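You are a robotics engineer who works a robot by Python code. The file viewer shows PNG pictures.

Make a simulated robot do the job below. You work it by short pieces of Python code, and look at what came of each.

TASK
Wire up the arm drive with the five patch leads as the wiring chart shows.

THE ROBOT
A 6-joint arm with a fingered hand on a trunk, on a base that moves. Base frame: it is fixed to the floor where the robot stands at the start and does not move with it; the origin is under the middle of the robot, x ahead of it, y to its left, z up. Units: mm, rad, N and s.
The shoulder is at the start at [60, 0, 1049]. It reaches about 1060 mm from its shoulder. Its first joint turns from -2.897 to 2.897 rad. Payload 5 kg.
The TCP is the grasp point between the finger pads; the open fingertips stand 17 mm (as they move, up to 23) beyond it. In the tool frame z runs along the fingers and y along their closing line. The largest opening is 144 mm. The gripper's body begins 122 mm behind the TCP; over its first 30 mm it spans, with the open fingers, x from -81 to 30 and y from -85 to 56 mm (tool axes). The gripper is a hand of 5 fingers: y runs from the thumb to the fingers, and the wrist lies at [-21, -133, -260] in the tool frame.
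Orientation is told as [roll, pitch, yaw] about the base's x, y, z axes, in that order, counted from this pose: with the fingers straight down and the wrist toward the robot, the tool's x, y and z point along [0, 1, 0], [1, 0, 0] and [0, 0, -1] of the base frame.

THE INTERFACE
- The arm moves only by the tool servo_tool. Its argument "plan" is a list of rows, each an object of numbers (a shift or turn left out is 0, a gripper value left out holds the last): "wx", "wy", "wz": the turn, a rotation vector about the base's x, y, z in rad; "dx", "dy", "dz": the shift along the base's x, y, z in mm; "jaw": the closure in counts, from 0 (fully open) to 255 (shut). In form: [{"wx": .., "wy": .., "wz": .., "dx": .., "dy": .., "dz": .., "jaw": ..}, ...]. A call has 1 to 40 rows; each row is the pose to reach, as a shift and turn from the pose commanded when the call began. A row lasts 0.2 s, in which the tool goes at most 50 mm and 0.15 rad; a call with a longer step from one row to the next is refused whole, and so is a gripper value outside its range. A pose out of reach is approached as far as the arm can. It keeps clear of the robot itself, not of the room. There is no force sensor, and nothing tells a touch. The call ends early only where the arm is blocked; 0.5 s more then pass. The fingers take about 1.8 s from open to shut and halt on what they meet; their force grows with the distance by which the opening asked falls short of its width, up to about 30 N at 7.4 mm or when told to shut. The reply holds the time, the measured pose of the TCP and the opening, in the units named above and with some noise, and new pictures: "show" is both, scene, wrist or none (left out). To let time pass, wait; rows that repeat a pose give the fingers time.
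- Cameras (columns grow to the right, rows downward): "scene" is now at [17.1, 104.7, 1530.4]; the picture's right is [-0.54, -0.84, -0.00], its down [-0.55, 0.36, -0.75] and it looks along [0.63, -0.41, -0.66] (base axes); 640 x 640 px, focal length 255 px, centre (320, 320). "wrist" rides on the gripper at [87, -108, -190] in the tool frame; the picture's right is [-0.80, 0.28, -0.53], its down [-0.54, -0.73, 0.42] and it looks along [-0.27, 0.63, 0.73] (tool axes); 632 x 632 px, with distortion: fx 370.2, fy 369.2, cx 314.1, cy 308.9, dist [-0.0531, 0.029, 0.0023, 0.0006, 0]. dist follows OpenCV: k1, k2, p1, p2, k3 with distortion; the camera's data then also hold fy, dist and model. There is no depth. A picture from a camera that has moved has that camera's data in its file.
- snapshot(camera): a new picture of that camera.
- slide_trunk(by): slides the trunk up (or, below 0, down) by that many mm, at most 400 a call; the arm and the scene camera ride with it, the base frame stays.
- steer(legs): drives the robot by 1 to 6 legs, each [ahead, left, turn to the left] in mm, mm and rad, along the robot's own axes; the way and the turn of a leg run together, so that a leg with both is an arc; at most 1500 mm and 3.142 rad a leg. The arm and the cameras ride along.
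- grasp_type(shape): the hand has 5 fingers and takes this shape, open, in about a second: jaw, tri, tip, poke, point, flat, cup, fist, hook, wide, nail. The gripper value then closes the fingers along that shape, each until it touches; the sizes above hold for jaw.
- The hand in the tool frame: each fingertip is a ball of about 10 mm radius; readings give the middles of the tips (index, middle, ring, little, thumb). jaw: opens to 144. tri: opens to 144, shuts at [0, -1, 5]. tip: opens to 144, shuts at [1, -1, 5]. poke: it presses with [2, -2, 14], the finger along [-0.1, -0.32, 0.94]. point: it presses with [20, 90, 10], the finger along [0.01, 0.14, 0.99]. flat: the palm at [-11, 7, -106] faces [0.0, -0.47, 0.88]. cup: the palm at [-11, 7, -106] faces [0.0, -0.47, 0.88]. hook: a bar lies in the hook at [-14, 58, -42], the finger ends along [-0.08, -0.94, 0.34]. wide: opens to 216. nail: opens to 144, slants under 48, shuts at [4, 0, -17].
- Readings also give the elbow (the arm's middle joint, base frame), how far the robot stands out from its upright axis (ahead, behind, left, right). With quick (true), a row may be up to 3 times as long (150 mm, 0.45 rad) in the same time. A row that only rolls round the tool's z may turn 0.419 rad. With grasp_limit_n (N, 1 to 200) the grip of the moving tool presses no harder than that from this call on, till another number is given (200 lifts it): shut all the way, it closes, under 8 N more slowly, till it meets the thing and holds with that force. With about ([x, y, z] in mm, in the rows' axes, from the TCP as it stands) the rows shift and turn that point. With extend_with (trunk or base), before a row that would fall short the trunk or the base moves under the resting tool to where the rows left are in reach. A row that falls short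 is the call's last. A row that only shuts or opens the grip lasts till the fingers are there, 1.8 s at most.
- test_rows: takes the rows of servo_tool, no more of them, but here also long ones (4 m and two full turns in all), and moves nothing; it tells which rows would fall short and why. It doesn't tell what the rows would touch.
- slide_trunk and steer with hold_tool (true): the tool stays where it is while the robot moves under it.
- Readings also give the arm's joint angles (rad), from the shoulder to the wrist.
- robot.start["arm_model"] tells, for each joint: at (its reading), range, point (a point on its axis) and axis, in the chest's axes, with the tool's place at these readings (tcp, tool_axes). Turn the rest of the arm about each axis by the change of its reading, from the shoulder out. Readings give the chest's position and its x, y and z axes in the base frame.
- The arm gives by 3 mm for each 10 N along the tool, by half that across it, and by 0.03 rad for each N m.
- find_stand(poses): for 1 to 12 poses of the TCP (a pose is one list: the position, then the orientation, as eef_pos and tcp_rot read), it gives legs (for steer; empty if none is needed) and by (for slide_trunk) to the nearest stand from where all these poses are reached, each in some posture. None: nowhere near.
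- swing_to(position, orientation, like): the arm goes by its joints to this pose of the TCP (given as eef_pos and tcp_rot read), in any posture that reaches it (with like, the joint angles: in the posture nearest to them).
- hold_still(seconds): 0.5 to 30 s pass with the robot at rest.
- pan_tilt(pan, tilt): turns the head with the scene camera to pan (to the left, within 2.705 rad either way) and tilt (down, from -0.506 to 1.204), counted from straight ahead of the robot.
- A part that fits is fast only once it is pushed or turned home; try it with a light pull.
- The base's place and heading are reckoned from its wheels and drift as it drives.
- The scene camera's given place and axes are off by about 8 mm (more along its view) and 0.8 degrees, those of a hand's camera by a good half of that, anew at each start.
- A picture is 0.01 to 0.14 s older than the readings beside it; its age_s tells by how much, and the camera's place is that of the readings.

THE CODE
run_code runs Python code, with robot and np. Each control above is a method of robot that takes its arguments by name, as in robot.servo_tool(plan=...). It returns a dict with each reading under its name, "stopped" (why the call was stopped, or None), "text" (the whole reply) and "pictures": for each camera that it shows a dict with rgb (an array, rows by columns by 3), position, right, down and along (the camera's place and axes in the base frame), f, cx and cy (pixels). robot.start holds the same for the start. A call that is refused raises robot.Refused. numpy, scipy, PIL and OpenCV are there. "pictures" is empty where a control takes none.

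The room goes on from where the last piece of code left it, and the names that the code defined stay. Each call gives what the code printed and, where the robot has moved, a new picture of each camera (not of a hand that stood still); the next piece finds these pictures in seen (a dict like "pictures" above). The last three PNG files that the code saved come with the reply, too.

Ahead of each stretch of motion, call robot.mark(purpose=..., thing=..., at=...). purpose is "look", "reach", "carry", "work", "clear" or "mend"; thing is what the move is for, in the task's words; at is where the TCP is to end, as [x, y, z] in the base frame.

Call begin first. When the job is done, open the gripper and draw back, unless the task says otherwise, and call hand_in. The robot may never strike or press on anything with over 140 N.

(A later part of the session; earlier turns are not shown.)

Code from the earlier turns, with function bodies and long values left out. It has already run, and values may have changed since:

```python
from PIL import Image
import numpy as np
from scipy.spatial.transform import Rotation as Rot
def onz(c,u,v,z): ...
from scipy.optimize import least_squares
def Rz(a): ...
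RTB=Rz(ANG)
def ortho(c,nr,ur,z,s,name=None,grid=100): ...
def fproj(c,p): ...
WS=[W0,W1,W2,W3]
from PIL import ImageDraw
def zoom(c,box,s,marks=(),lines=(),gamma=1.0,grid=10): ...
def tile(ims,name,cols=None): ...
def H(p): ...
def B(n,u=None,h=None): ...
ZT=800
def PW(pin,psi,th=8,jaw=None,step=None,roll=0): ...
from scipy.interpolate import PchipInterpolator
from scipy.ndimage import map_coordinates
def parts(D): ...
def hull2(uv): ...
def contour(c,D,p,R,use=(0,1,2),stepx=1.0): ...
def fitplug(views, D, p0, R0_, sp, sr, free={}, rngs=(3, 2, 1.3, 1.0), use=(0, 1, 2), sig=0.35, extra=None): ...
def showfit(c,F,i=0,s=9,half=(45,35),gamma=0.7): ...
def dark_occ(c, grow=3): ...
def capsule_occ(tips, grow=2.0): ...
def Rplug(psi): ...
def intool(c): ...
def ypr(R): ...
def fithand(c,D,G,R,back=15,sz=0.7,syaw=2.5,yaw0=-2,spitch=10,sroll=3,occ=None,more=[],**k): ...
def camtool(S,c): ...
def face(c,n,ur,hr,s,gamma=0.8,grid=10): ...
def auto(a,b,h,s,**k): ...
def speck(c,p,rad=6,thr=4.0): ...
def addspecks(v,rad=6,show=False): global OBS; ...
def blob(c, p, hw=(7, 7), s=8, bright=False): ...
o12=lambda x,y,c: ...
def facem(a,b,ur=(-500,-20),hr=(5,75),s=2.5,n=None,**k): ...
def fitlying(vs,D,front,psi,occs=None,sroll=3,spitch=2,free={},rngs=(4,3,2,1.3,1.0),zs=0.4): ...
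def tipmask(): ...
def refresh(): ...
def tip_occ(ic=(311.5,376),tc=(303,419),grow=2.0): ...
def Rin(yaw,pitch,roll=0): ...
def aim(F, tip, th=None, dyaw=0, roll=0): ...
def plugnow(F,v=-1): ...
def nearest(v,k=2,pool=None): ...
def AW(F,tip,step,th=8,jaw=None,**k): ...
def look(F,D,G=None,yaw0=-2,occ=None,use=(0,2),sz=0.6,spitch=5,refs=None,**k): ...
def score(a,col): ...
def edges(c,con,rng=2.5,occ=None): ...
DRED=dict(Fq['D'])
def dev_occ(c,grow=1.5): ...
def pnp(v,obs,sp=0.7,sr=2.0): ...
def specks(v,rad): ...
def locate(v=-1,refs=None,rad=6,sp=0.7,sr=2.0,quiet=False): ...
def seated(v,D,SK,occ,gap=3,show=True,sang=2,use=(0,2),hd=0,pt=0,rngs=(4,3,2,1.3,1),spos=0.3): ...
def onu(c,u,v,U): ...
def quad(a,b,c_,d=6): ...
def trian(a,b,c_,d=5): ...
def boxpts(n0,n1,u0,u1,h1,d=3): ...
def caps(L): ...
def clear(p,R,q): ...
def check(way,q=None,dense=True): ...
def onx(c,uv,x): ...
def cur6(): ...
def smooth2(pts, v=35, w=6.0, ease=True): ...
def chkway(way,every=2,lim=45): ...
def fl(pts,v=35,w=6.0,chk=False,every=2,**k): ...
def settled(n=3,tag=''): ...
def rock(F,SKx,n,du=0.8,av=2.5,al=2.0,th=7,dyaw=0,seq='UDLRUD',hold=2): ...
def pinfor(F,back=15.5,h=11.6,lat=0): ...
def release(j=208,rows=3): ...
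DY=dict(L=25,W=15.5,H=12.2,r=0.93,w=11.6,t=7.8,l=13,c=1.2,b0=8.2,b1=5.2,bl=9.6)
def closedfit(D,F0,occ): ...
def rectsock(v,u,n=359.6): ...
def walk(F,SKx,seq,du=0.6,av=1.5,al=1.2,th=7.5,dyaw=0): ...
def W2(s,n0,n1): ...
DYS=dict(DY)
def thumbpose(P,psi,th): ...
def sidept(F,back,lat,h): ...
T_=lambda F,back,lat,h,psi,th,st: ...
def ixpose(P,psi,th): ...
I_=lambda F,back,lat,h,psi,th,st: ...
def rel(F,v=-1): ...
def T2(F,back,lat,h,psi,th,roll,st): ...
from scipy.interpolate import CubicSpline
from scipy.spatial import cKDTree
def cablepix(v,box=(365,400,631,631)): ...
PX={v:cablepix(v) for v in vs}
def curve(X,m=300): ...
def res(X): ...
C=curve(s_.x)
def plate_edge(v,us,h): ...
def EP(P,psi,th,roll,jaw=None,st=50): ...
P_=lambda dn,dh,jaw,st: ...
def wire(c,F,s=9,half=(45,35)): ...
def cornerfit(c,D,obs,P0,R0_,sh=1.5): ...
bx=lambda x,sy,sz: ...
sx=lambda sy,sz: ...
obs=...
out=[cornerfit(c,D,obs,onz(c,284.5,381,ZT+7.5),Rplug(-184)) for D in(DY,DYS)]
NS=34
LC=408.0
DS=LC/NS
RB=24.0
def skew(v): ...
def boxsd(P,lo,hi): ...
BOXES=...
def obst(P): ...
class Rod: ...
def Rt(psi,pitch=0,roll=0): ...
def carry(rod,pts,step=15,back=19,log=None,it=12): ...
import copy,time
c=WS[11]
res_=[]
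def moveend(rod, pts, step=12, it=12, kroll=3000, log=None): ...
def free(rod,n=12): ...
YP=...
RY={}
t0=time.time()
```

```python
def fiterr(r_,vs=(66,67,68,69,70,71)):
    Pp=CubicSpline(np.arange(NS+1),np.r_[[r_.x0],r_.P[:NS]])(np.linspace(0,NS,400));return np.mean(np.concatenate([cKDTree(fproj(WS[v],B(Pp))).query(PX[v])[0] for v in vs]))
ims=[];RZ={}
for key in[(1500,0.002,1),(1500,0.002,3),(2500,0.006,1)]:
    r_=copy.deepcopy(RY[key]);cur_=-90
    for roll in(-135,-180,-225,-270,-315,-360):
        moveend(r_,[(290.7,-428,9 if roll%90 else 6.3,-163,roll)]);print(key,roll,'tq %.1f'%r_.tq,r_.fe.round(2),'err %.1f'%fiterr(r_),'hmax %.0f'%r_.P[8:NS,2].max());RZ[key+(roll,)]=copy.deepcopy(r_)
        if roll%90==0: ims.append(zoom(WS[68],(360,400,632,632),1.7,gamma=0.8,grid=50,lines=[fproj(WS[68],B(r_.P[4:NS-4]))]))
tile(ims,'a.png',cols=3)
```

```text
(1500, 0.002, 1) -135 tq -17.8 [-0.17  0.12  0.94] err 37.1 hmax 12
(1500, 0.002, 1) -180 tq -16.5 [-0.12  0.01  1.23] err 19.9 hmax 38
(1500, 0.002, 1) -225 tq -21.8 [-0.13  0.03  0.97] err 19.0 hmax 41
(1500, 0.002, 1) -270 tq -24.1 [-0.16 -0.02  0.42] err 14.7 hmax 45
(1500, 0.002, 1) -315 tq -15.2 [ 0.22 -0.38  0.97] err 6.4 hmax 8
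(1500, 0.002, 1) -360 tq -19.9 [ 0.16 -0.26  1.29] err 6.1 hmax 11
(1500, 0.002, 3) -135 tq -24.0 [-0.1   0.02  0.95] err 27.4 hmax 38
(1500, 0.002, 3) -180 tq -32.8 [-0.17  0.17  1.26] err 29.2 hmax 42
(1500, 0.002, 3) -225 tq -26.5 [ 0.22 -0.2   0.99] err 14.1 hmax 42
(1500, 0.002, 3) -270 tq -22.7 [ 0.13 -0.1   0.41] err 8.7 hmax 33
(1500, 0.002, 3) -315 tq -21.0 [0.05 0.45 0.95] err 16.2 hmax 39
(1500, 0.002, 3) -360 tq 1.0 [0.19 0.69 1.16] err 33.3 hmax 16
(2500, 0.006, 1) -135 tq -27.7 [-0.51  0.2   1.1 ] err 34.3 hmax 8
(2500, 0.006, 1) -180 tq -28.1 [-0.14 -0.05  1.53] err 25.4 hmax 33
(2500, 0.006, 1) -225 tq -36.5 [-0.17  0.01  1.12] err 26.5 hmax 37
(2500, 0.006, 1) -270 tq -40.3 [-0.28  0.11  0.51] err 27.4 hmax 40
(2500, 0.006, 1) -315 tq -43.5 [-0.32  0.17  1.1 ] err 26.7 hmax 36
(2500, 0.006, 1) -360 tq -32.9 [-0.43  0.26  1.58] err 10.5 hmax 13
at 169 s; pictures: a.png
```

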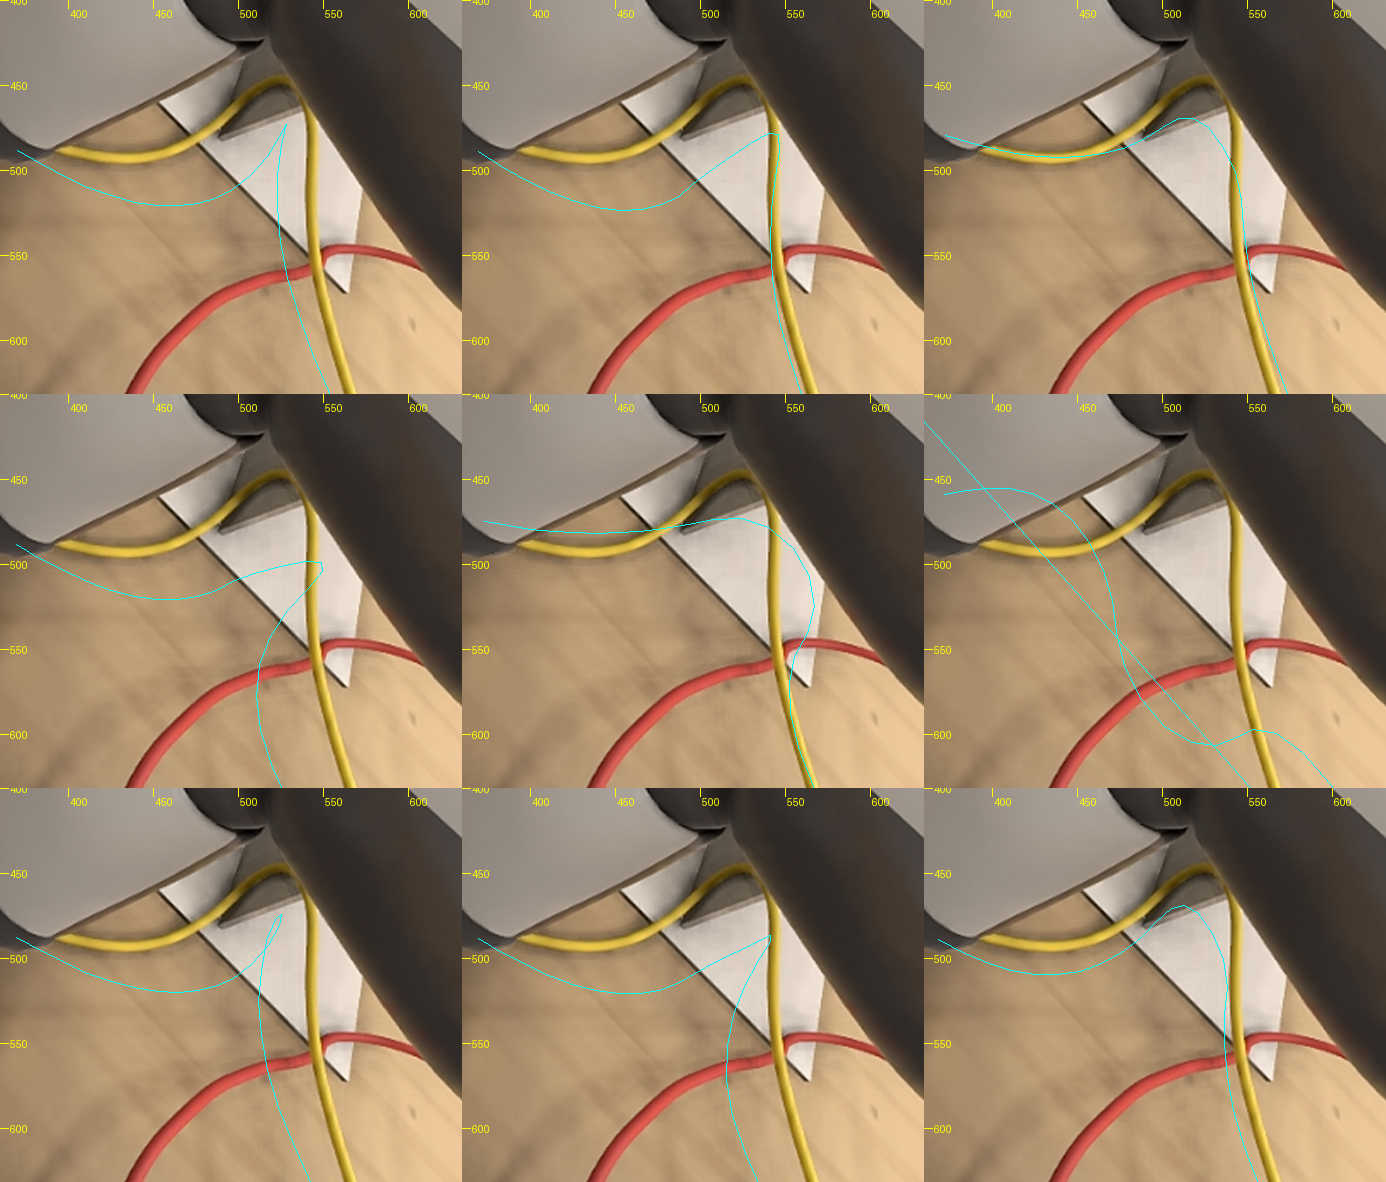

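```python
def trace(v,start,dirn,col='yellow',h=0.3,step=4,nmax=200,stop=None):
    c=WS[v];img=c['rgb'].astype(np.float32);sc=score(img,col);p=np.array(start,float);d=np.array(dirn,float);d/=np.linalg.norm(d);out=[p]
    for k in range(nmax):
        q=p+step*d;t=np.arange(-5,5.01,0.25);nn=np.array([-d[1],d[0]]);Q=q+t[:,None]*nn;uv=fproj(c,B(np.c_[Q,np.full(len(t),h)]));w=np.clip(map_coordinates(sc,[uv[:,1],uv[:,0]],order=1),0,1)
        if w.sum()<1: break
        q=q+nn*(w@t)/w.sum();dn=(q-p)/np.linalg.norm(q-p);d=0.4*d+0.6*dn;d/=np.linalg.norm(d);p=q;out.append(p)
        if stop is not None and k>20 and np.linalg.norm(p-stop)<step*1.2: break
    return np.array(out)
T=trace(45,(279,-460),(0,1),stop=np.array([326.5,-461]));L_=np.linalg.norm(np.diff(T,axis=0),axis=1).sum();print(L_,len(T));print(T[::5].round(1))
im=Image.fromarray(ortho(WS[45],(250,350),(-520,-250),ZT+0.3,5,grid=20));im.save('a.png')
tile([zoom(WS[v],(380,400,632,632),3,gamma=0.7,grid=50) for v in(73,74)],'b.png')
```

```text
407.6464911033335 102
[[ 279.  -460. ]
 [ 278.9 -439.9]
 [ 279.6 -419.9]
 [ 280.  -399.9]
 [ 281.2 -379.9]
 [ 281.1 -359.9]
 [ 282.  -339.9]
 [ 279.7 -320. ]
 [ 279.8 -300. ]
 [ 288.5 -281.9]
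 [ 306.4 -272.5]
 [ 325.9 -276.3]
 [ 333.4 -295.4]
 [ 334.4 -315.4]
 [ 332.7 -335.4]
 [ 330.7 -355.3]
 [ 329.  -375.2]
 [ 329.3 -395.2]
 [ 328.7 -415.2]
 [ 327.4 -435.2]
 [ 326.4 -455.2]]
at 169 s; pictures: a.png, b.png
```

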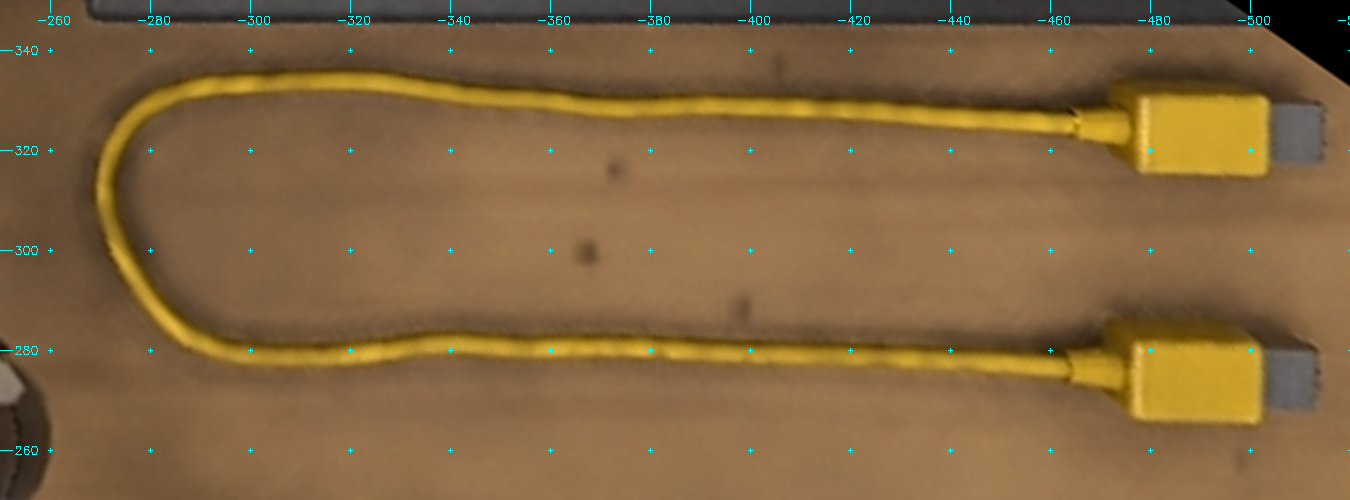

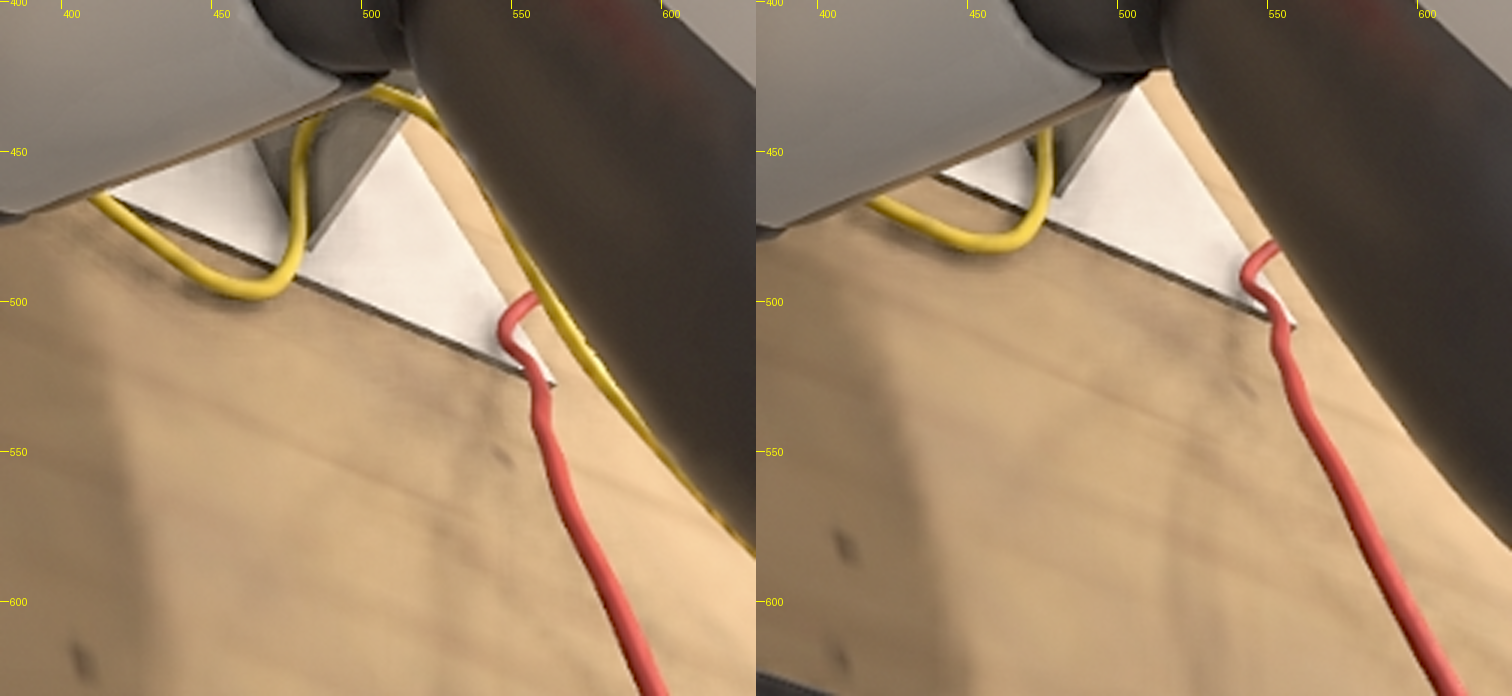

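```python
def fromcurve(Cv,R1,Rend,turns,**k):
    s_=np.r_[0,np.cumsum(np.linalg.norm(np.diff(Cv,axis=0),axis=1))];X=np.array([np.interp(np.linspace(0,s_[-1],NS+1),s_,Cv[:,j]) for j in range(3)]).T
    Tn=np.diff(X,axis=0);Tn/=np.linalg.norm(Tn,axis=1)[:,None];Tn=np.r_[Tn,[Rend[:,0]]];r_=Rod(Cv[0],R1,-1,**k);R=r_.R0;Rs=[]
    for t in Tn:
        ax=np.cross(R[:,0],t);an=np.arctan2(np.linalg.norm(ax),R[:,0]@t);R=Rot.from_rotvec(ax/(np.linalg.norm(ax)+1e-12)*an).as_matrix()@R;Rs.append(R)
    tw=Rot.from_matrix(Rs[-1].T@Rend).as_rotvec()[0]+2*np.pi*turns
    r_.R=np.array([Rs[i]@Rot.from_rotvec([tw*(i+0.5)/(NS+0.5),0,0]).as_matrix() for i in range(NS+1)]);r_.end=(Cv[-1].copy(),Rend,3000);return r_,np.degrees(tw)
ims=[];RW={}
for roll in(-90,90):
  for turns in(-1,0,1):
    for EI,w,gam in((1500,0.002,0.3),(1500,0.002,1),(1500,0.002,3)):
        r_,tw=fromcurve(C[::-1],Rt(-90),Rt(-163,0,roll),turns,EI=EI,w=w,gam=gam,mu=0.6)
        if abs(tw)>330: continue
        r_.terms(r_.R,False);r_.anch=(r_.P.copy(),np.r_[np.full(NS,0.3),np.zeros(13)]);r_.solve(40)
        for k in range(8): r_.solve(20)
        e=fiterr(r_);print(roll,turns,'tw %.0f'%tw,gam,'tq %.1f'%r_.tq,r_.fe.round(2),'err %.1f'%e,'hmax %.0f'%r_.P[8:NS,2].max());RW[(roll,turns,gam)]=r_
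        ims.append(zoom(WS[68],(360,400,632,632),1.5,gamma=0.8,grid=50,lines=[fproj(WS[68],B(r_.P[4:NS-4]))]))
tile(ims,'a.png',cols=3)
```

```text
-90 -1 tw -252 0.3 tq 2.7 [-0.44  0.26  0.03] err 15.4 hmax 49
-90 -1 tw -252 1 tq 11.6 [-0.56  0.36  0.02] err 12.5 hmax 43
-90 -1 tw -252 3 tq 23.4 [-0.32  0.5  -0.03] err 30.2 hmax 46
-90 0 tw 108 0.3 tq -0.0 [-0.2   0.14  0.02] err 6.8 hmax 51
-90 0 tw 108 1 tq 0.8 [-0.14  0.04  0.02] err 2.7 hmax 50
-90 0 tw 108 3 tq -0.9 [-0.19  0.05  0.02] err 12.5 hmax 46
90 0 tw -72 0.3 tq -6.3 [-0.14  0.15  0.04] err 10.0 hmax 60
90 0 tw -72 1 tq -14.2 [-0.18  0.28  0.06] err 9.7 hmax 66
90 0 tw -72 3 tq -26.8 [0.02 0.45 0.05] err 17.7 hmax 60
90 1 tw 288 0.3 tq 6.9 [-0.26  0.18 -0.  ] err 6.7 hmax 48
90 1 tw 288 1 tq 11.4 [-0.19 -0.22 -0.03] err 27.7 hmax 19
90 1 tw 288 3 tq 4.6 [-0.08 -0.07 -0.09] err 11.2 hmax 39
at 169 s; pictures: a.png
```

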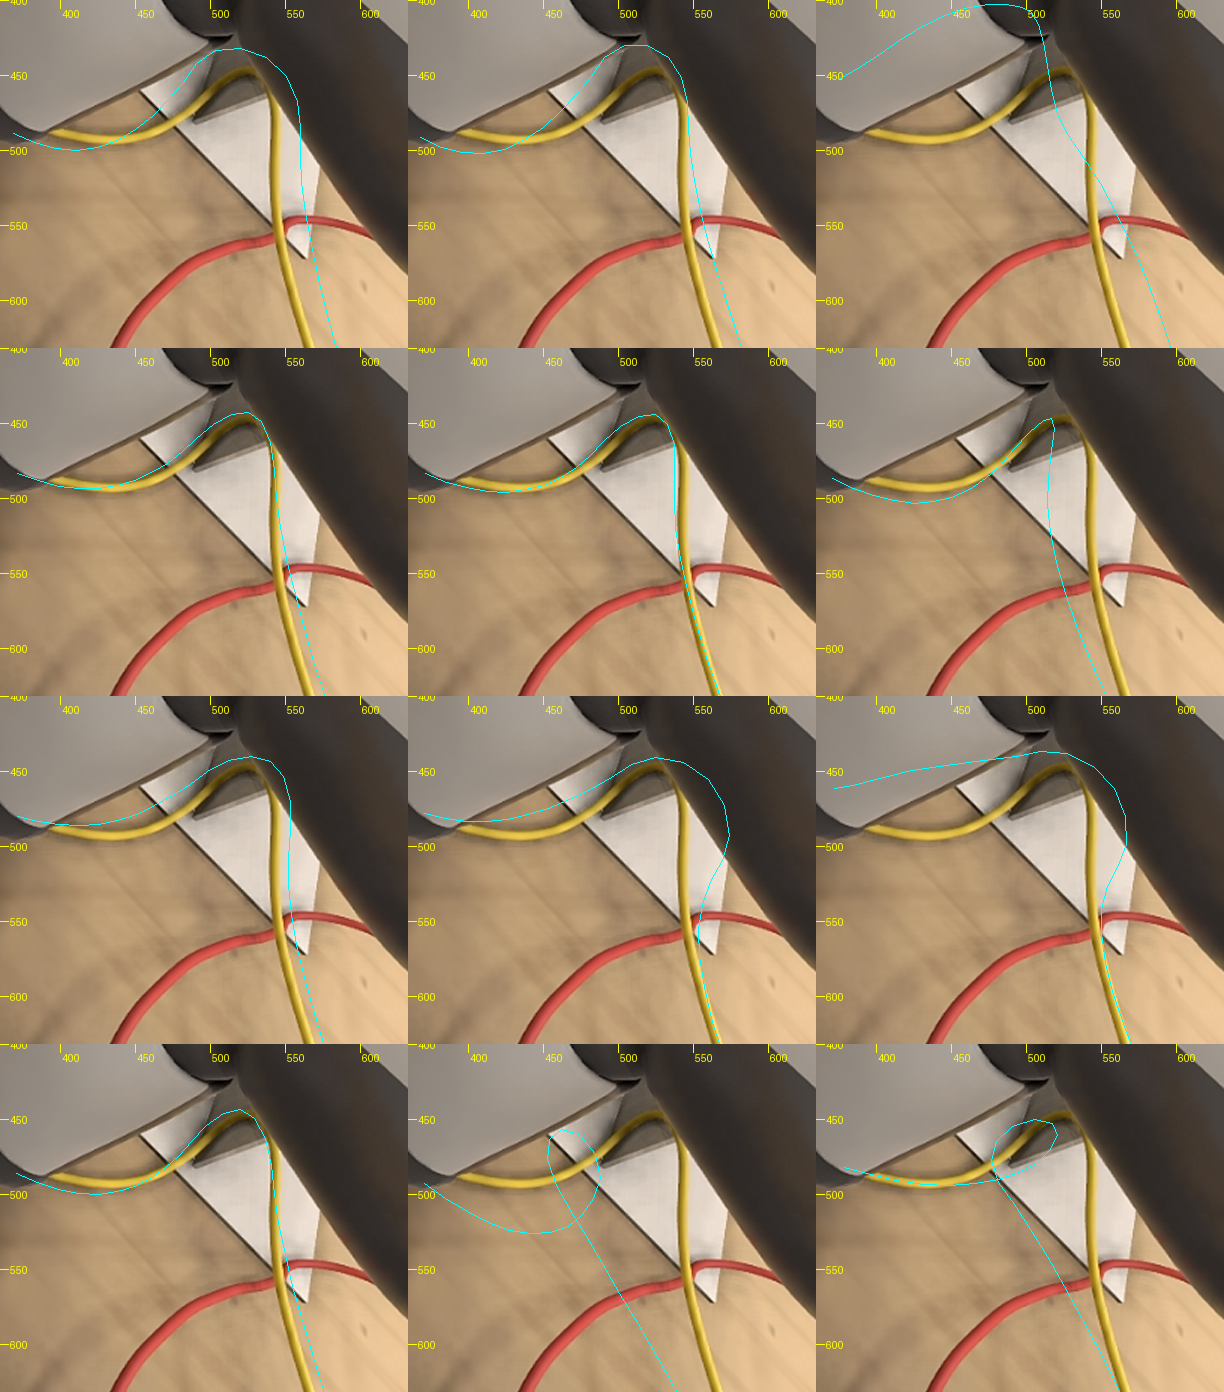

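```python
def drawrod(rods,name,nr=(100,460),ur=(-620,-120),s=1.2,cols=3,labels=None):
    ims=[]
    for k,P_ in enumerate(rods):
        im=Image.new('RGB',(int((ur[1]-ur[0])*s),int((nr[1]-nr[0])*s)),(70,70,70));d=ImageDraw.Draw(im);f=lambda n,u:((ur[1]-u)*s,(nr[1]-n)*s)
        for lo,hi in BOXES: d.rectangle([f(hi[0],hi[1]),f(lo[0],lo[1])],outline='white')
        for u0 in(-272,-522): d.line([f(188,u0),f(30,u0)],fill='white',width=3)
        d.ellipse([f(545,-383),f(505,-423)],outline='red')
        for i in np.argsort(P_[:NS-1,2]):
            g_=int(np.clip(P_[i,2]*2.5,0,255));d.line([f(*P_[i,:2]),f(*P_[i+1,:2])],fill=(255,255-g_,g_//2),width=3)
        d.polygon([f(*p) for p in hull2(P_[NS:NS+12,:2])],outline='cyan')
        if labels: d.text((5,5),labels[k],fill='white')
        ims.append(im)
    tile(ims,name,cols)
base=copy.deepcopy(RW[(-90,0,1)]);base.mu=0.5
moveend(base,[(282,-434,17,-166,-93),(228,-448,17,-176,-110),(194,-452,16,-181,-123)])
PX[73]=cablepix(73);PX[74]=cablepix(74);print('73',fiterr(base,[73]),base.tq)
i1=zoom(WS[73],(380,400,632,632),2.5,gamma=0.7,grid=50,lines=[fproj(WS[73],B(base.P[3:NS-4]))])
moveend(base,[(200.8,-449.8,8.7,-188,-116)]);print('74',fiterr(base,[74]),base.tq,base.fe)
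tile([i1,zoom(WS[74],(380,400,632,632),2.5,gamma=0.7,grid=50,lines=[fproj(WS[74],B(base.P[3:NS-4]))])],'a.png')
cands={'right':[(215,-470,20,-180,-100),(270,-520,20,-170,-90),(280,-470,7,-160,-90)],
 'in':[(215,-450,20,-180,-100),(300,-440,25,-150,-90),(310,-420,7,-130,-90)],
 'up':[(215,-450,30,-180,-100),(300,-430,120,-150,-90),(300,-420,7,-140,-90)],
 'far':[(215,-470,20,-180,-100),(290,-550,20,-160,-90),(295,-450,7,-140,-90)],
 'turn':[(215,-450,20,-180,-100),(330,-440,30,-100,-90),(325,-400,7,-100,-90)],
 'farup':[(215,-470,30,-180,-100),(310,-500,80,-150,-90),(300,-430,7,-140,-90)]}
out=[];lab=[]
for k,p_ in cands.items():
    r_=copy.deepcopy(base);lg=[];moveend(r_,p_,log=lg);tq=r_.tq;P1=r_.P.copy();free(r_);print(k,'tq %.1f'%tq,[round(x[3]) for x in lg[::3]],r_.plug());out+=[P1,r_.P.copy()];lab+=[k,k+' free']
drawrod(out,'b.png',s=0.8,cols=4,labels=lab)
```

```text
73 4.612181387556085 -3.2806914253574355
74 3.388477143119103 -3.1220931494966053 [-0.33   0.462  0.843]
right tq -0.3 [0, 2, 5, 4, 0, 0] [ 281.  -467.3    6.  -170.5    0.6  -90. ]
in tq 0.8 [0, 0, 0, 1, 1] [ 312.1 -419.9    6.  -152.1    0.5  -90.3]
up tq 0.7 [0, -2, -3, -3, -1, -2, -2, 0, 1] [ 304.3 -419.5    6.  -159.7    0.5  -90.3]
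far tq -2.4 [0, 2, 5, 7, 7, 5, -1, -2] [ 296.9 -448.     6.  -165.1    0.6  -89.5]
turn tq 2.8 [0, 0, 1, 4, 5, 3, 3] [ 329.5 -403.7    6.  -138.3    0.5  -90.4]
farup tq -4.7 [0, 1, 2, 3, 3, 0, -1, -4] [ 304.1 -429.6    6.  -167.2    0.6  -88.8]
at 169 s; pictures: a.png, b.png
```

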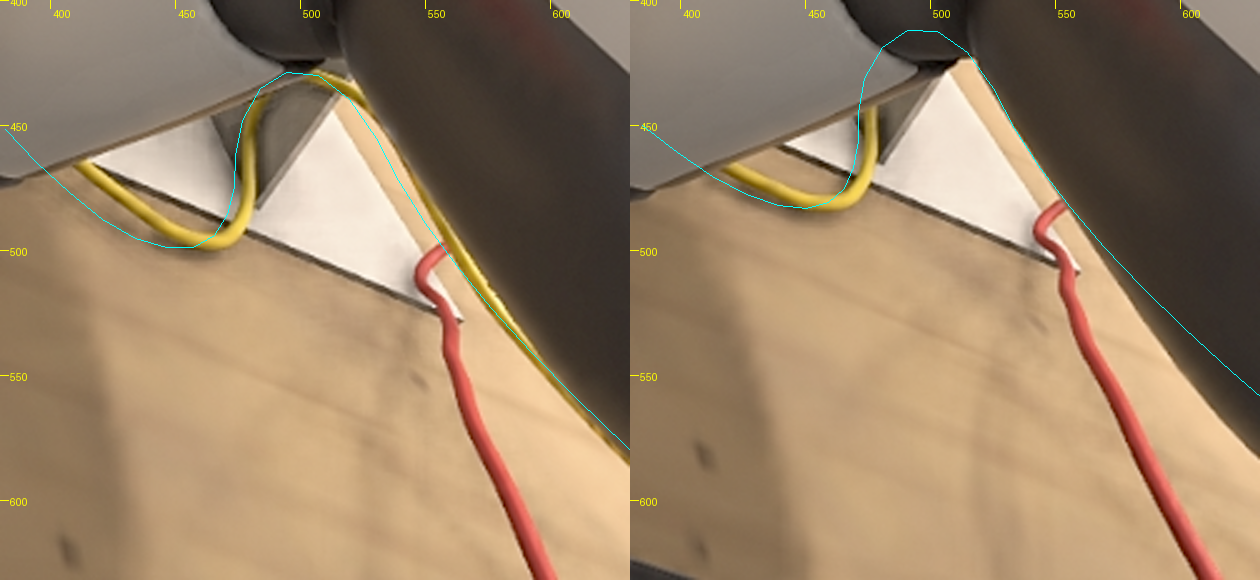

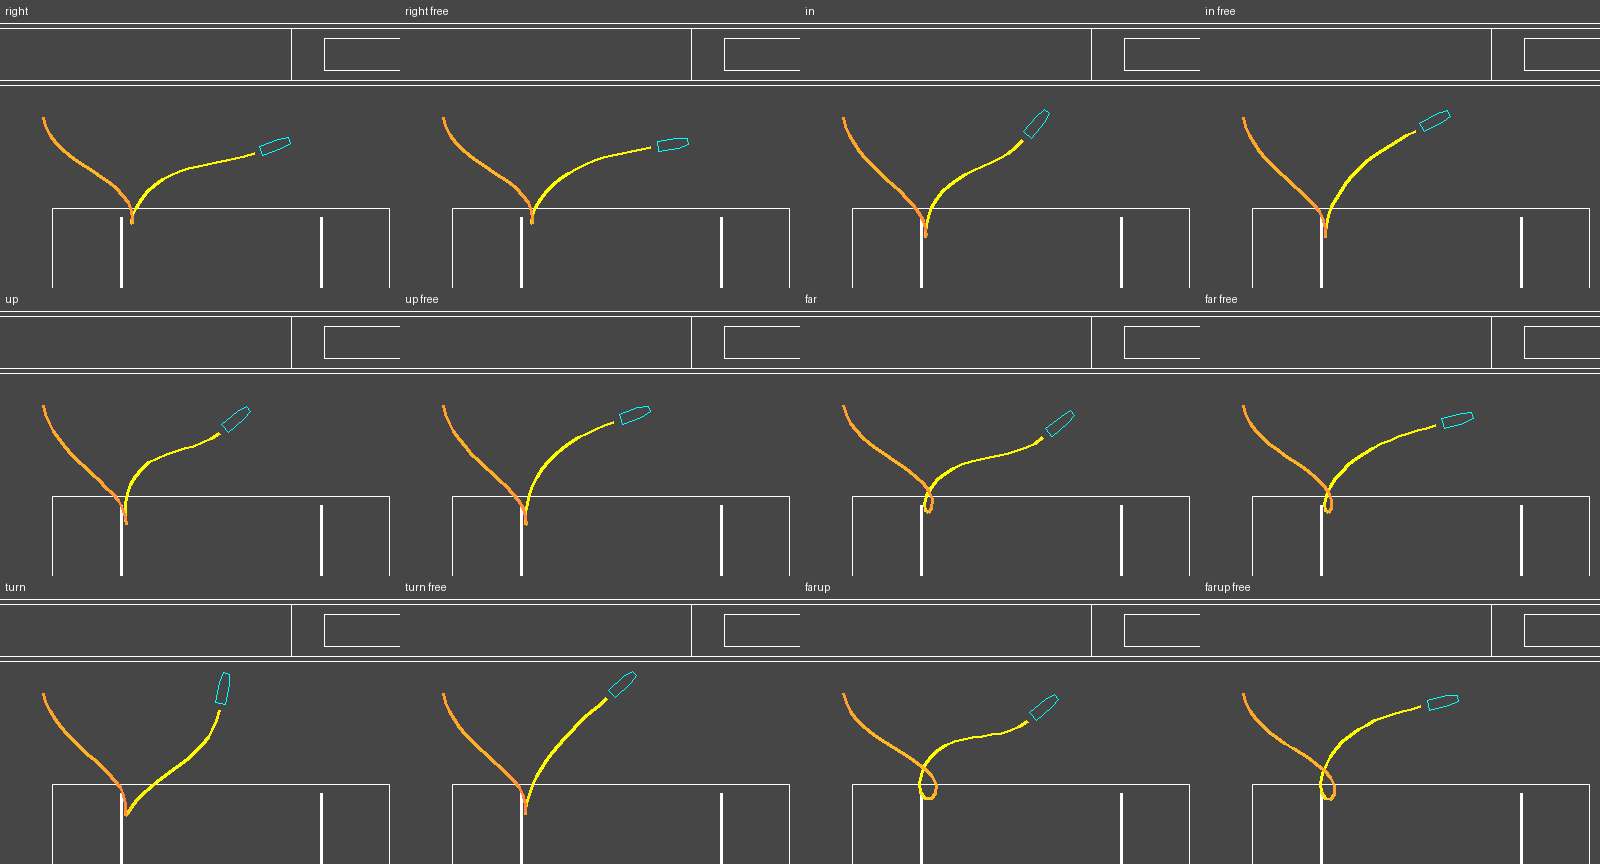

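```python
t0=time.time();R_=[]
for (n,u,psi) in[(290,-540,-175),(280,-570,-180),(270,-600,-180),(300,-520,-150),(300,-380,-150),(290,-350,-160),(260,-360,-180),(310,-350,-110),(240,-400,-190)]:
    for mid,rl in(((0,0,30,-90),-90),((20,-40,60,-45),-70)):
        r_=copy.deepcopy(base);p_=[(215,-455,20,-182,-105),(max(n,270)+mid[0],min(u,-450)+mid[1],mid[2],max(psi,-175),mid[3]),(n,u,8.5,psi,rl)]
        moveend(r_,p_,step=16);tq=r_.tq;fe=r_.fe;free(r_,8);print((n,u,psi),mid,'tq %.1f'%tq,fe.round(2),r_.plug());R_.append((r_.P.copy(),str((n,u,psi,rl))))
print(time.time()-t0)
drawrod([x[0] for x in R_],'b.png',s=0.6,cols=6,labels=[x[1] for x in R_])
```

```text
(290, -540, -175) (0, 0, 30, -90) tq 7.4 [ 0.06 -0.5   1.2 ] [ 343.3 -448.3    6.  -148.     0.6  -90.7]
(290, -540, -175) (20, -40, 60, -45) tq 10.0 [-0.   -0.46  0.88] [ 299.7 -517.1    6.1 -171.7    1.   -92.4]
(280, -570, -180) (0, 0, 30, -90) tq 9.5 [ 0.02 -0.99  1.23] [ 304.7 -519.9    4.3 -167.7    0.5 -179.7]
(280, -570, -180) (20, -40, 60, -45) tq 12.5 [-0.   -0.98  0.89] [ 299.5 -523.7    4.3 -167.8    0.5 -179.7]
(270, -600, -180) (0, 0, 30, -90) tq 13.7 [-0.28 -3.6   1.15] [ 254.2 -528.3    4.3 -175.3    0.5 -179.8]
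(270, -600, -180) (20, -40, 60, -45) tq 15.7 [-0.29 -3.66  0.85] [ 284.1 -532.7    4.3 -169.2    0.5 -179.8]
(300, -520, -150) (0, 0, 30, -90) tq 6.8 [-0.   -0.45  1.22] [ 343.2 -444.7    6.  -147.1    0.6  -90.8]
(300, -520, -150) (20, -40, 60, -45) tq 9.5 [-0.04 -0.44  0.88] [ 303.1 -504.7    6.1 -165.4    0.9  -92.2]
(300, -380, -150) (0, 0, 30, -90) tq -3.0 [-0.89  0.42  1.19] [ 343.  -348.9    5.9 -145.7    0.4  -89.9]
(300, -380, -150) (20, -40, 60, -45) tq -6.7 [-0.88  0.55  0.9 ] [ 332.8 -388.1    4.3 -163.4    0.4   -0.1]
(290, -350, -160) (0, 0, 30, -90) tq -6.8 [-0.59  0.06  1.3 ] [ 340.8 -288.5    6.1 -128.3    1.   -87.9]
(290, -350, -160) (20, -40, 60, -45) tq -7.9 [-0.99  0.34  0.93] [ 328.6 -347.7    4.3 -172.7    0.3   -0.3]
(260, -360, -180) (0, 0, 30, -90) tq -7.0 [-0.57  0.16  1.31] [ 340.9 -296.2    6.1 -129.6    1.   -88. ]
(260, -360, -180) (20, -40, 60, -45) tq -8.1 [-0.87  0.51  0.93] [ 286.8 -360.9    4.3 -196.9    0.4   -0.3]
(310, -350, -110) (0, 0, 30, -90) tq 0.7 [-2.1   1.17  1.03] [ 341.  -321.1    5.9 -127.6    0.4  -90.4]
(310, -350, -110) (20, -40, 60, -45) tq -4.5 [-0.73  0.09  0.89] [ 308.8 -358.     4.3 -155.8    0.4   -0.6]
(240, -400, -190) (0, 0, 30, -90) tq -1.6 [-0.61  0.62  1.17] [ 342.9 -359.7    5.9 -144.8    0.4  -90.1]
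(240, -400, -190) (20, -40, 60, -45) tq -6.8 [-0.53  0.63  0.91] [ 254.6 -414.2    4.3 -195.4    0.4   -0.2]
14.408182382583618
at 169 s; pictures: b.png
```

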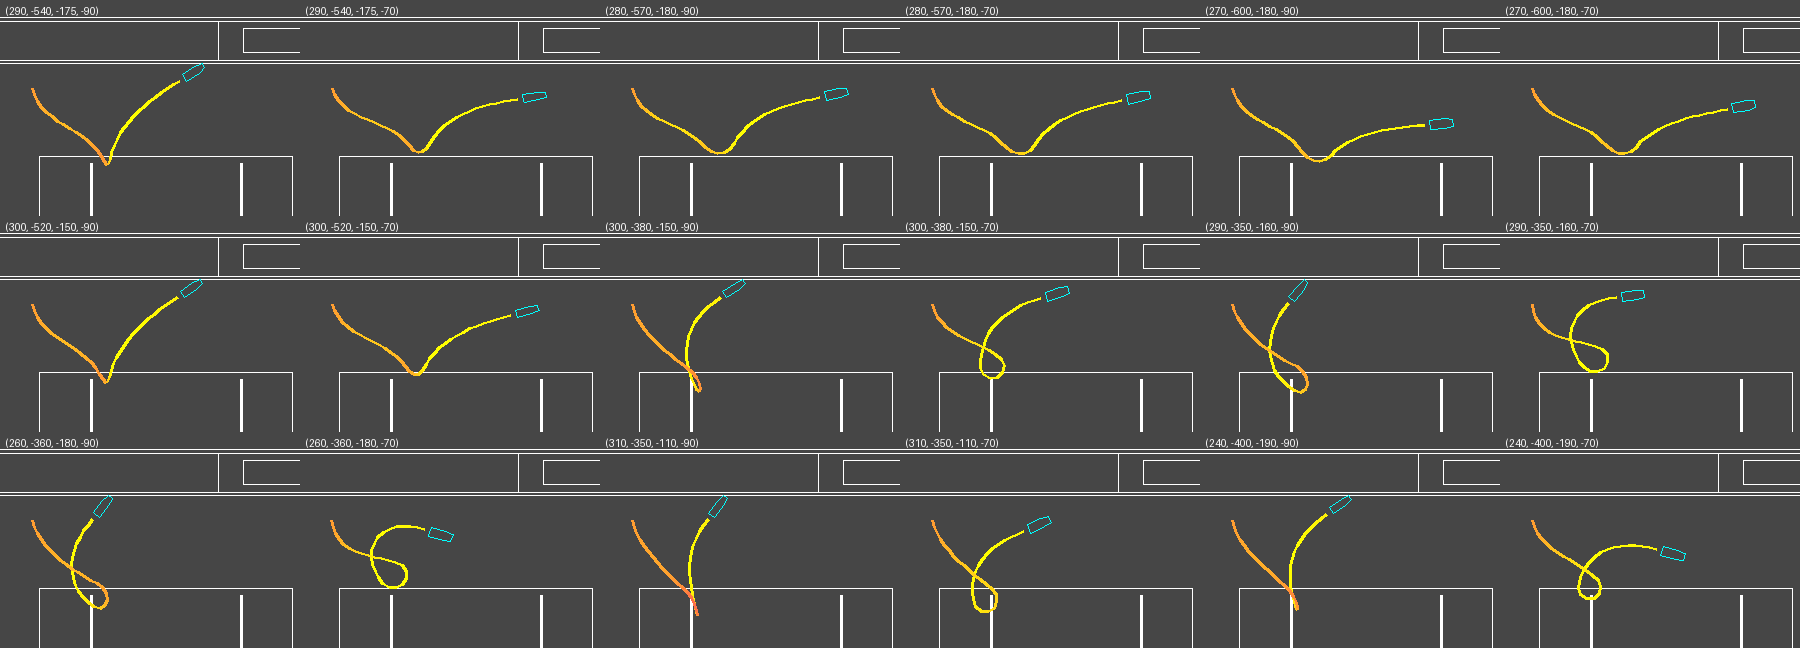

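```python
REDC=CubicSpline(np.arange(7),np.array([(355,-298.4,40),(322,-298.4,40),(290,-295,35),(262,-280,22),(238,-255,8),(215,-220,1),(198,-190,3)],float))(np.linspace(0,6,120));CABS=[REDC];CT=[cKDTree(REDC)]
_obst=obst if '_obst' not in globals() else _obst
def obst(P):
    out=_obst(P)
    for Cc,t in zip(CABS,CT):
        d,i=t.query(P);out.append(((d-6)*0.25+2*0.75 if False else d-4.5,(P-Cc[i])/np.maximum(d,1e-6)[:,None]))
    return out
def free(rod,n=12):
    rod.end=None;a=rod.anch[1].copy();a[NS:NS+8]=np.maximum(a[NS:NS+8],0.13);rod.anch=(rod.anch[0],a)
    for k in range(n):
        rod.solve(15);a=rod.anch[1].copy();tot=a[NS:NS+12].sum()
        if tot<0.9: a[NS:NS+8]+=(0.9-tot)/8;rod.anch=(rod.anch[0],a)
    return rod
def variant(EI,mu,gam=1,w=0.002):
    r_=copy.deepcopy(base);r_.EI=EI;r_.mu=mu;r_.gam=gam;r_.w=w;return moveend(r_,[(200.8,-449.8,8.7,-188,-116)])
VAR=[variant(1500,0.5),variant(1500,0.25),variant(1000,0.8),variant(2200,0.4,w=0.005)]
paths={'A':[(225,-455,20,-180,-100),(270,-450,25,-160,-65),(265,-410,10,-160,-65)],
'B':[(225,-455,20,-180,-100),(290,-490,40,-155,-60),(270,-420,10,-160,-62)],
'C':[(225,-455,20,-180,-100),(290,-490,40,-155,-60),(270,-390,10,-160,-62)],
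'D':[(225,-450,30,-180,-100),(280,-450,70,-155,-60),(270,-400,10,-155,-62)],
'E':[(225,-450,30,-180,-100),(300,-470,90,-150,-60),(300,-410,30,-150,-60),(280,-400,10,-150,-62)],
'L':[(225,-470,20,-180,-110),(245,-570,10,-180,-112)]}
R_=[]
for k,p_ in paths.items():
    for v_ in VAR:
        r_=copy.deepcopy(v_);moveend(r_,p_,step=14);tq=r_.tq;fe=r_.fe;free(r_,10);print(k,r_.EI,r_.mu,'tq %.1f'%tq,fe[:2].round(2),r_.plug());R_.append((r_.P.copy(),k))
drawrod([x[0] for x in R_],'b.png',s=0.6,cols=4,labels=[x[1] for x in R_])
```

```text
A 1500 0.5 tq 3.6 [-0.83  0.74] [ 267.7 -415.3    5.9 -180.6    0.4  -90.7]
A 1500 0.25 tq 3.6 [-0.83  0.74] [ 279.7 -419.7    5.9 -170.8    0.4  -90.6]
A 1000 0.8 tq 2.3 [-0.59  0.6 ] [ 263.1 -413.6    5.9 -184.5    0.3  -90.5]
A 2200 0.4 tq 5.2 [-1.21  1.09] [ 275.9 -416.5    6.1 -173.9    1.1  -91.4]
B 1500 0.5 tq -5.0 [-0.59  0.54] [ 271.1 -420.8    4.3 -186.2    0.4   -0.3]
B 1500 0.25 tq -5.8 [-0.57  0.47] [ 278.3 -419.9    4.3 -181.8    0.5   -0.2]
B 1000 0.8 tq -1.1 [-0.45  0.45] [ 272.7 -421.2    5.9 -181.6    0.4  -89.6]
B 2200 0.4 tq 4.1 [-1.01  0.93] [ 277.8 -423.4    6.1 -175.7    1.1  -91.1]
C 1500 0.5 tq -6.2 [-0.84  0.86] [ 273.6 -390.1    4.3 -194.5    0.4   -0.3]
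C 1500 0.25 tq -5.3 [-0.49  0.1 ] [ 279.1 -387.8    4.3 -177.8    0.5   -0.2]
C 1000 0.8 tq -4.5 [-0.51  0.22] [ 260.1 -389.7    4.3 -191.     0.4   -0.2]
C 2200 0.4 tq -9.6 [-1.08  0.28] [ 284.8 -384.3    4.4 -175.8    1.    -0.6]
D 1500 0.5 tq -1.2 [-0.86  0.52] [ 274.3 -403.7    5.9 -185.9    0.4  -90.6]
D 1500 0.25 tq -1.1 [-0.85  0.51] [ 293.9 -413.6    5.9 -169.4    0.4  -90.5]
D 1000 0.8 tq -3.1 [-0.56  0.27] [ 273.7 -401.4    5.9 -184.8    0.4  -90.1]
D 2200 0.4 tq -6.2 [-1.19  0.67] [ 281.6 -395.8    4.4 -177.8    1.    -0.6]
E 1500 0.5 tq -0.2 [-0.88  0.56] [ 282.6 -404.1    5.9 -180.3    0.4  -90.6]
E 1500 0.25 tq -6.3 [-0.67  1.15] [ 287.7 -407.9    4.3 -182.     0.3   -0.2]
E 1000 0.8 tq -3.2 [-0.65  0.38] [ 269.3 -399.6    4.3 -195.9    0.3   -0.2]
E 2200 0.4 tq -10.6 [-0.84  0.23] [ 285.6 -397.6    4.4 -173.2    0.9   -0.3]
L 1500 0.5 tq 8.2 [-0.07 -1.29] [ 247.  -548.2    4.3 -179.7    0.6  179.9]
L 1500 0.25 tq 8.2 [-0.07 -1.26] [ 249.4 -526.4    4.3 -175.3    0.5 -179.7]
L 1000 0.8 tq 5.1 [-0.03 -1.04] [ 255.2 -562.4    4.3 -177.9    0.6  179.8]
L 2200 0.4 tq 10.6 [-0.05 -2.15] [ 251.4 -535.     4.5 -178.     1.2 -179.3]
at 169 s; pictures: b.png
```

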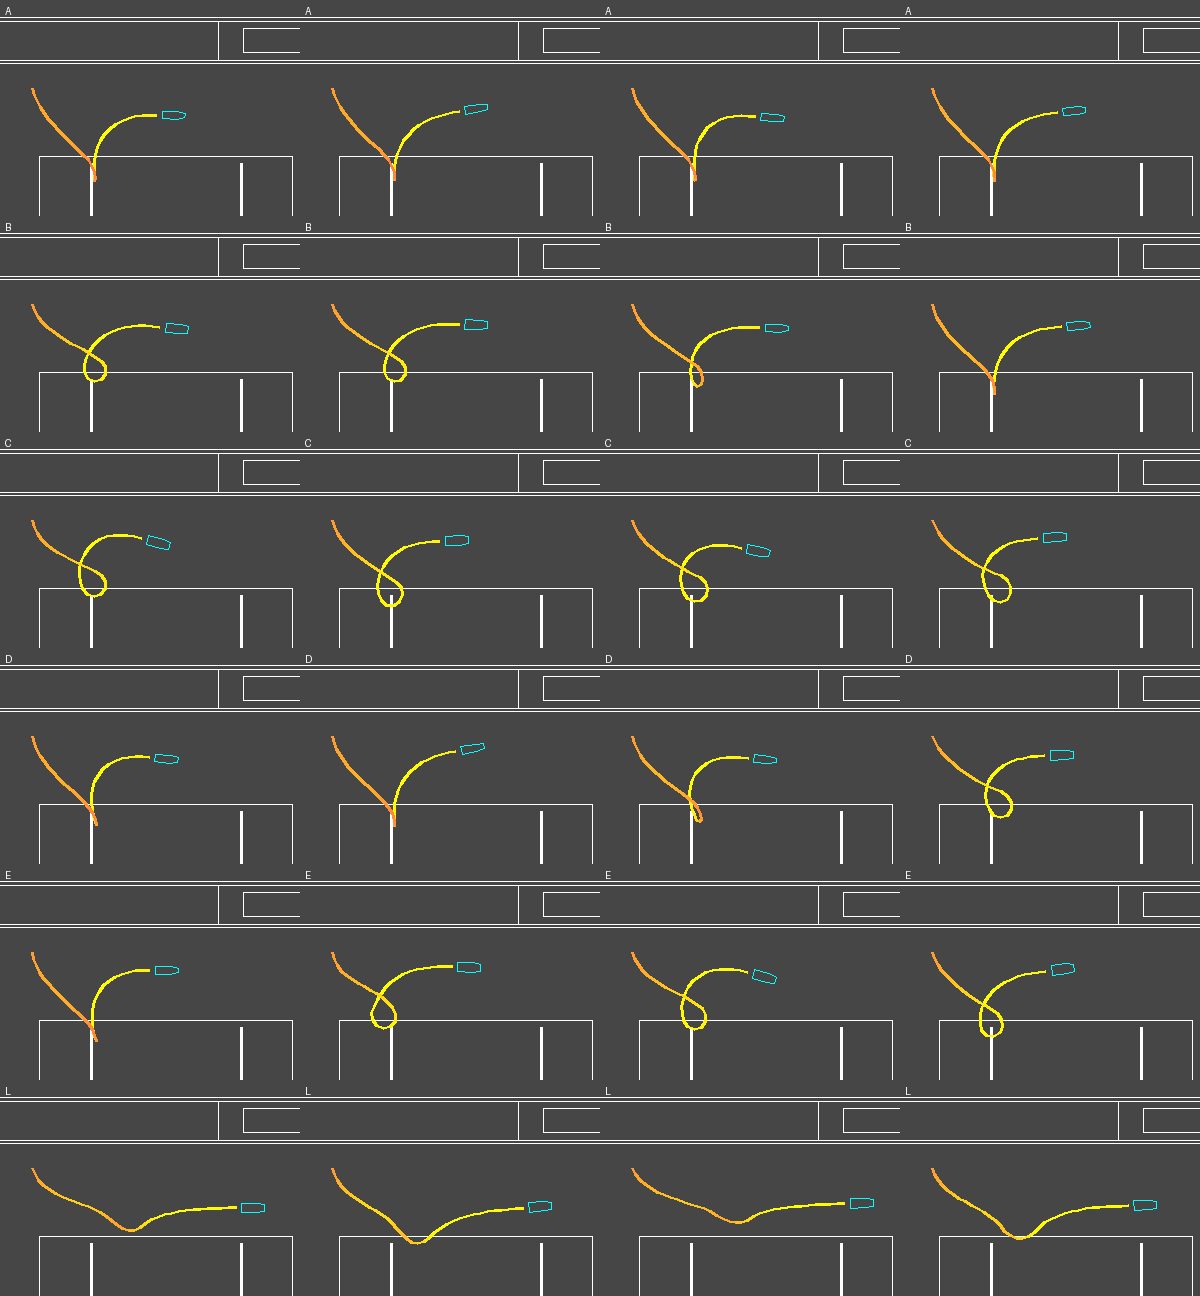

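```python
VAR+= [variant(1500,0.8,gam=0.7),variant(1800,0.35,gam=1.3)]
paths={'C2':[(225,-458,20,-180,-102),(295,-490,40,-155,-62),(290,-375,14,-150,-62)],
'C3':[(225,-458,20,-180,-102),(295,-500,50,-160,-62),(285,-365,14,-155,-62)],
'C4':[(225,-458,20,-180,-102),(305,-480,50,-150,-62),(305,-370,14,-145,-62)],
'C5':[(230,-462,20,-180,-102),(300,-510,40,-160,-62),(300,-380,14,-155,-62)],
'C6':[(225,-458,20,-180,-102),(295,-490,40,-155,-55),(290,-375,14,-150,-55)]}
R_=[]
for k,p_ in paths.items():
    o=[]
    for v_ in VAR:
        r_=copy.deepcopy(v_);moveend(r_,p_,step=14);tq=r_.tq;free(r_,10);q=r_.plug();o.append('%.0f:(%.0f,%.0f,%.0f,%.0f)'%(tq,q[0],q[1],q[3],q[5]));R_.append((r_.P.copy(),k))
    print(k,o)
drawrod([x[0] for x in R_],'b.png',s=0.5,cols=6,labels=[x[1] for x in R_])
for x in[((288,-480,48),-155,8,28),((285,-365,24),-150,8,28),((285,-365,24),-150,8,35),((285,-365,24),-150,0,28),((285,-365,24),-155,4,28),((280,-375,12),-175,8,0)]:
    check([PW(x[0],x[1],x[2],roll=x[3])],q=np.array([-0.2,0.6,0,2,-0.5,1.0,2.8]),dense=False)
```

```text
C2 ['-6:(294,-376,-186,-0)', '-6:(300,-372,-166,-0)', '-4:(285,-375,-179,-0)', '-10:(303,-367,-164,-1)', '0:(293,-381,-179,-91)', '-9:(306,-376,-179,-0)']
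C3 ['-7:(292,-368,-189,-0)', '-7:(300,-360,-178,-0)', '-4:(281,-364,-190,-0)', '-11:(302,-358,-173,-0)', '-5:(282,-361,-186,-0)', '-9:(308,-372,-179,-0)']
C4 ['-6:(310,-372,-178,-0)', '-7:(322,-371,-171,-0)', '-4:(299,-372,-171,-0)', '-10:(316,-362,-158,-1)', '0:(308,-375,-169,-91)', '-8:(319,-371,-172,-0)']
C5 ['-6:(304,-380,-180,-0)', '-2:(335,-387,-146,-90)', '-4:(292,-380,-185,-0)', '-11:(310,-376,-168,-0)', '-4:(297,-383,-183,-0)', '-8:(316,-380,-165,-0)']
C6 ['-6:(294,-376,-186,-0)', '-5:(300,-372,-166,-0)', '-4:(287,-375,-187,-0)', '-10:(299,-369,-166,-0)', '0:(295,-380,-176,-91)', '-8:(305,-376,-180,-0)']
[ 288. -480.   48.] [ 0.03  0.4   0.    2.28 -0.53  0.66  2.84] err 0 {'chart': '28(8)', 'units': '45(0)'}
[ 285. -365.   24.] [-0.25  0.48  0.    2.25 -0.49  0.64  3.  ] err 2 {'chart': '27(16)'}
[ 285. -365.   24.] [-0.21  0.43  0.    2.34 -0.43  0.44  3.  ] err 6 {'chart': '5(11)'}
[ 285. -365.   24.] [-0.16  0.48  0.    2.22 -0.28  0.69  2.69] err 0 {'units': '44(0)'}
[ 285. -365.   24.] [-0.21  0.48  0.    2.23 -0.36  0.67  2.91] err 0 {'chart': '38(16)', 'units': '45(0)'}
[ 280. -375.   12.] [-0.2   0.84  0.    1.7  -0.48  1.5   2.89] err 0 {'units': '10(2)'}
at 169 s; pictures: b.png
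```

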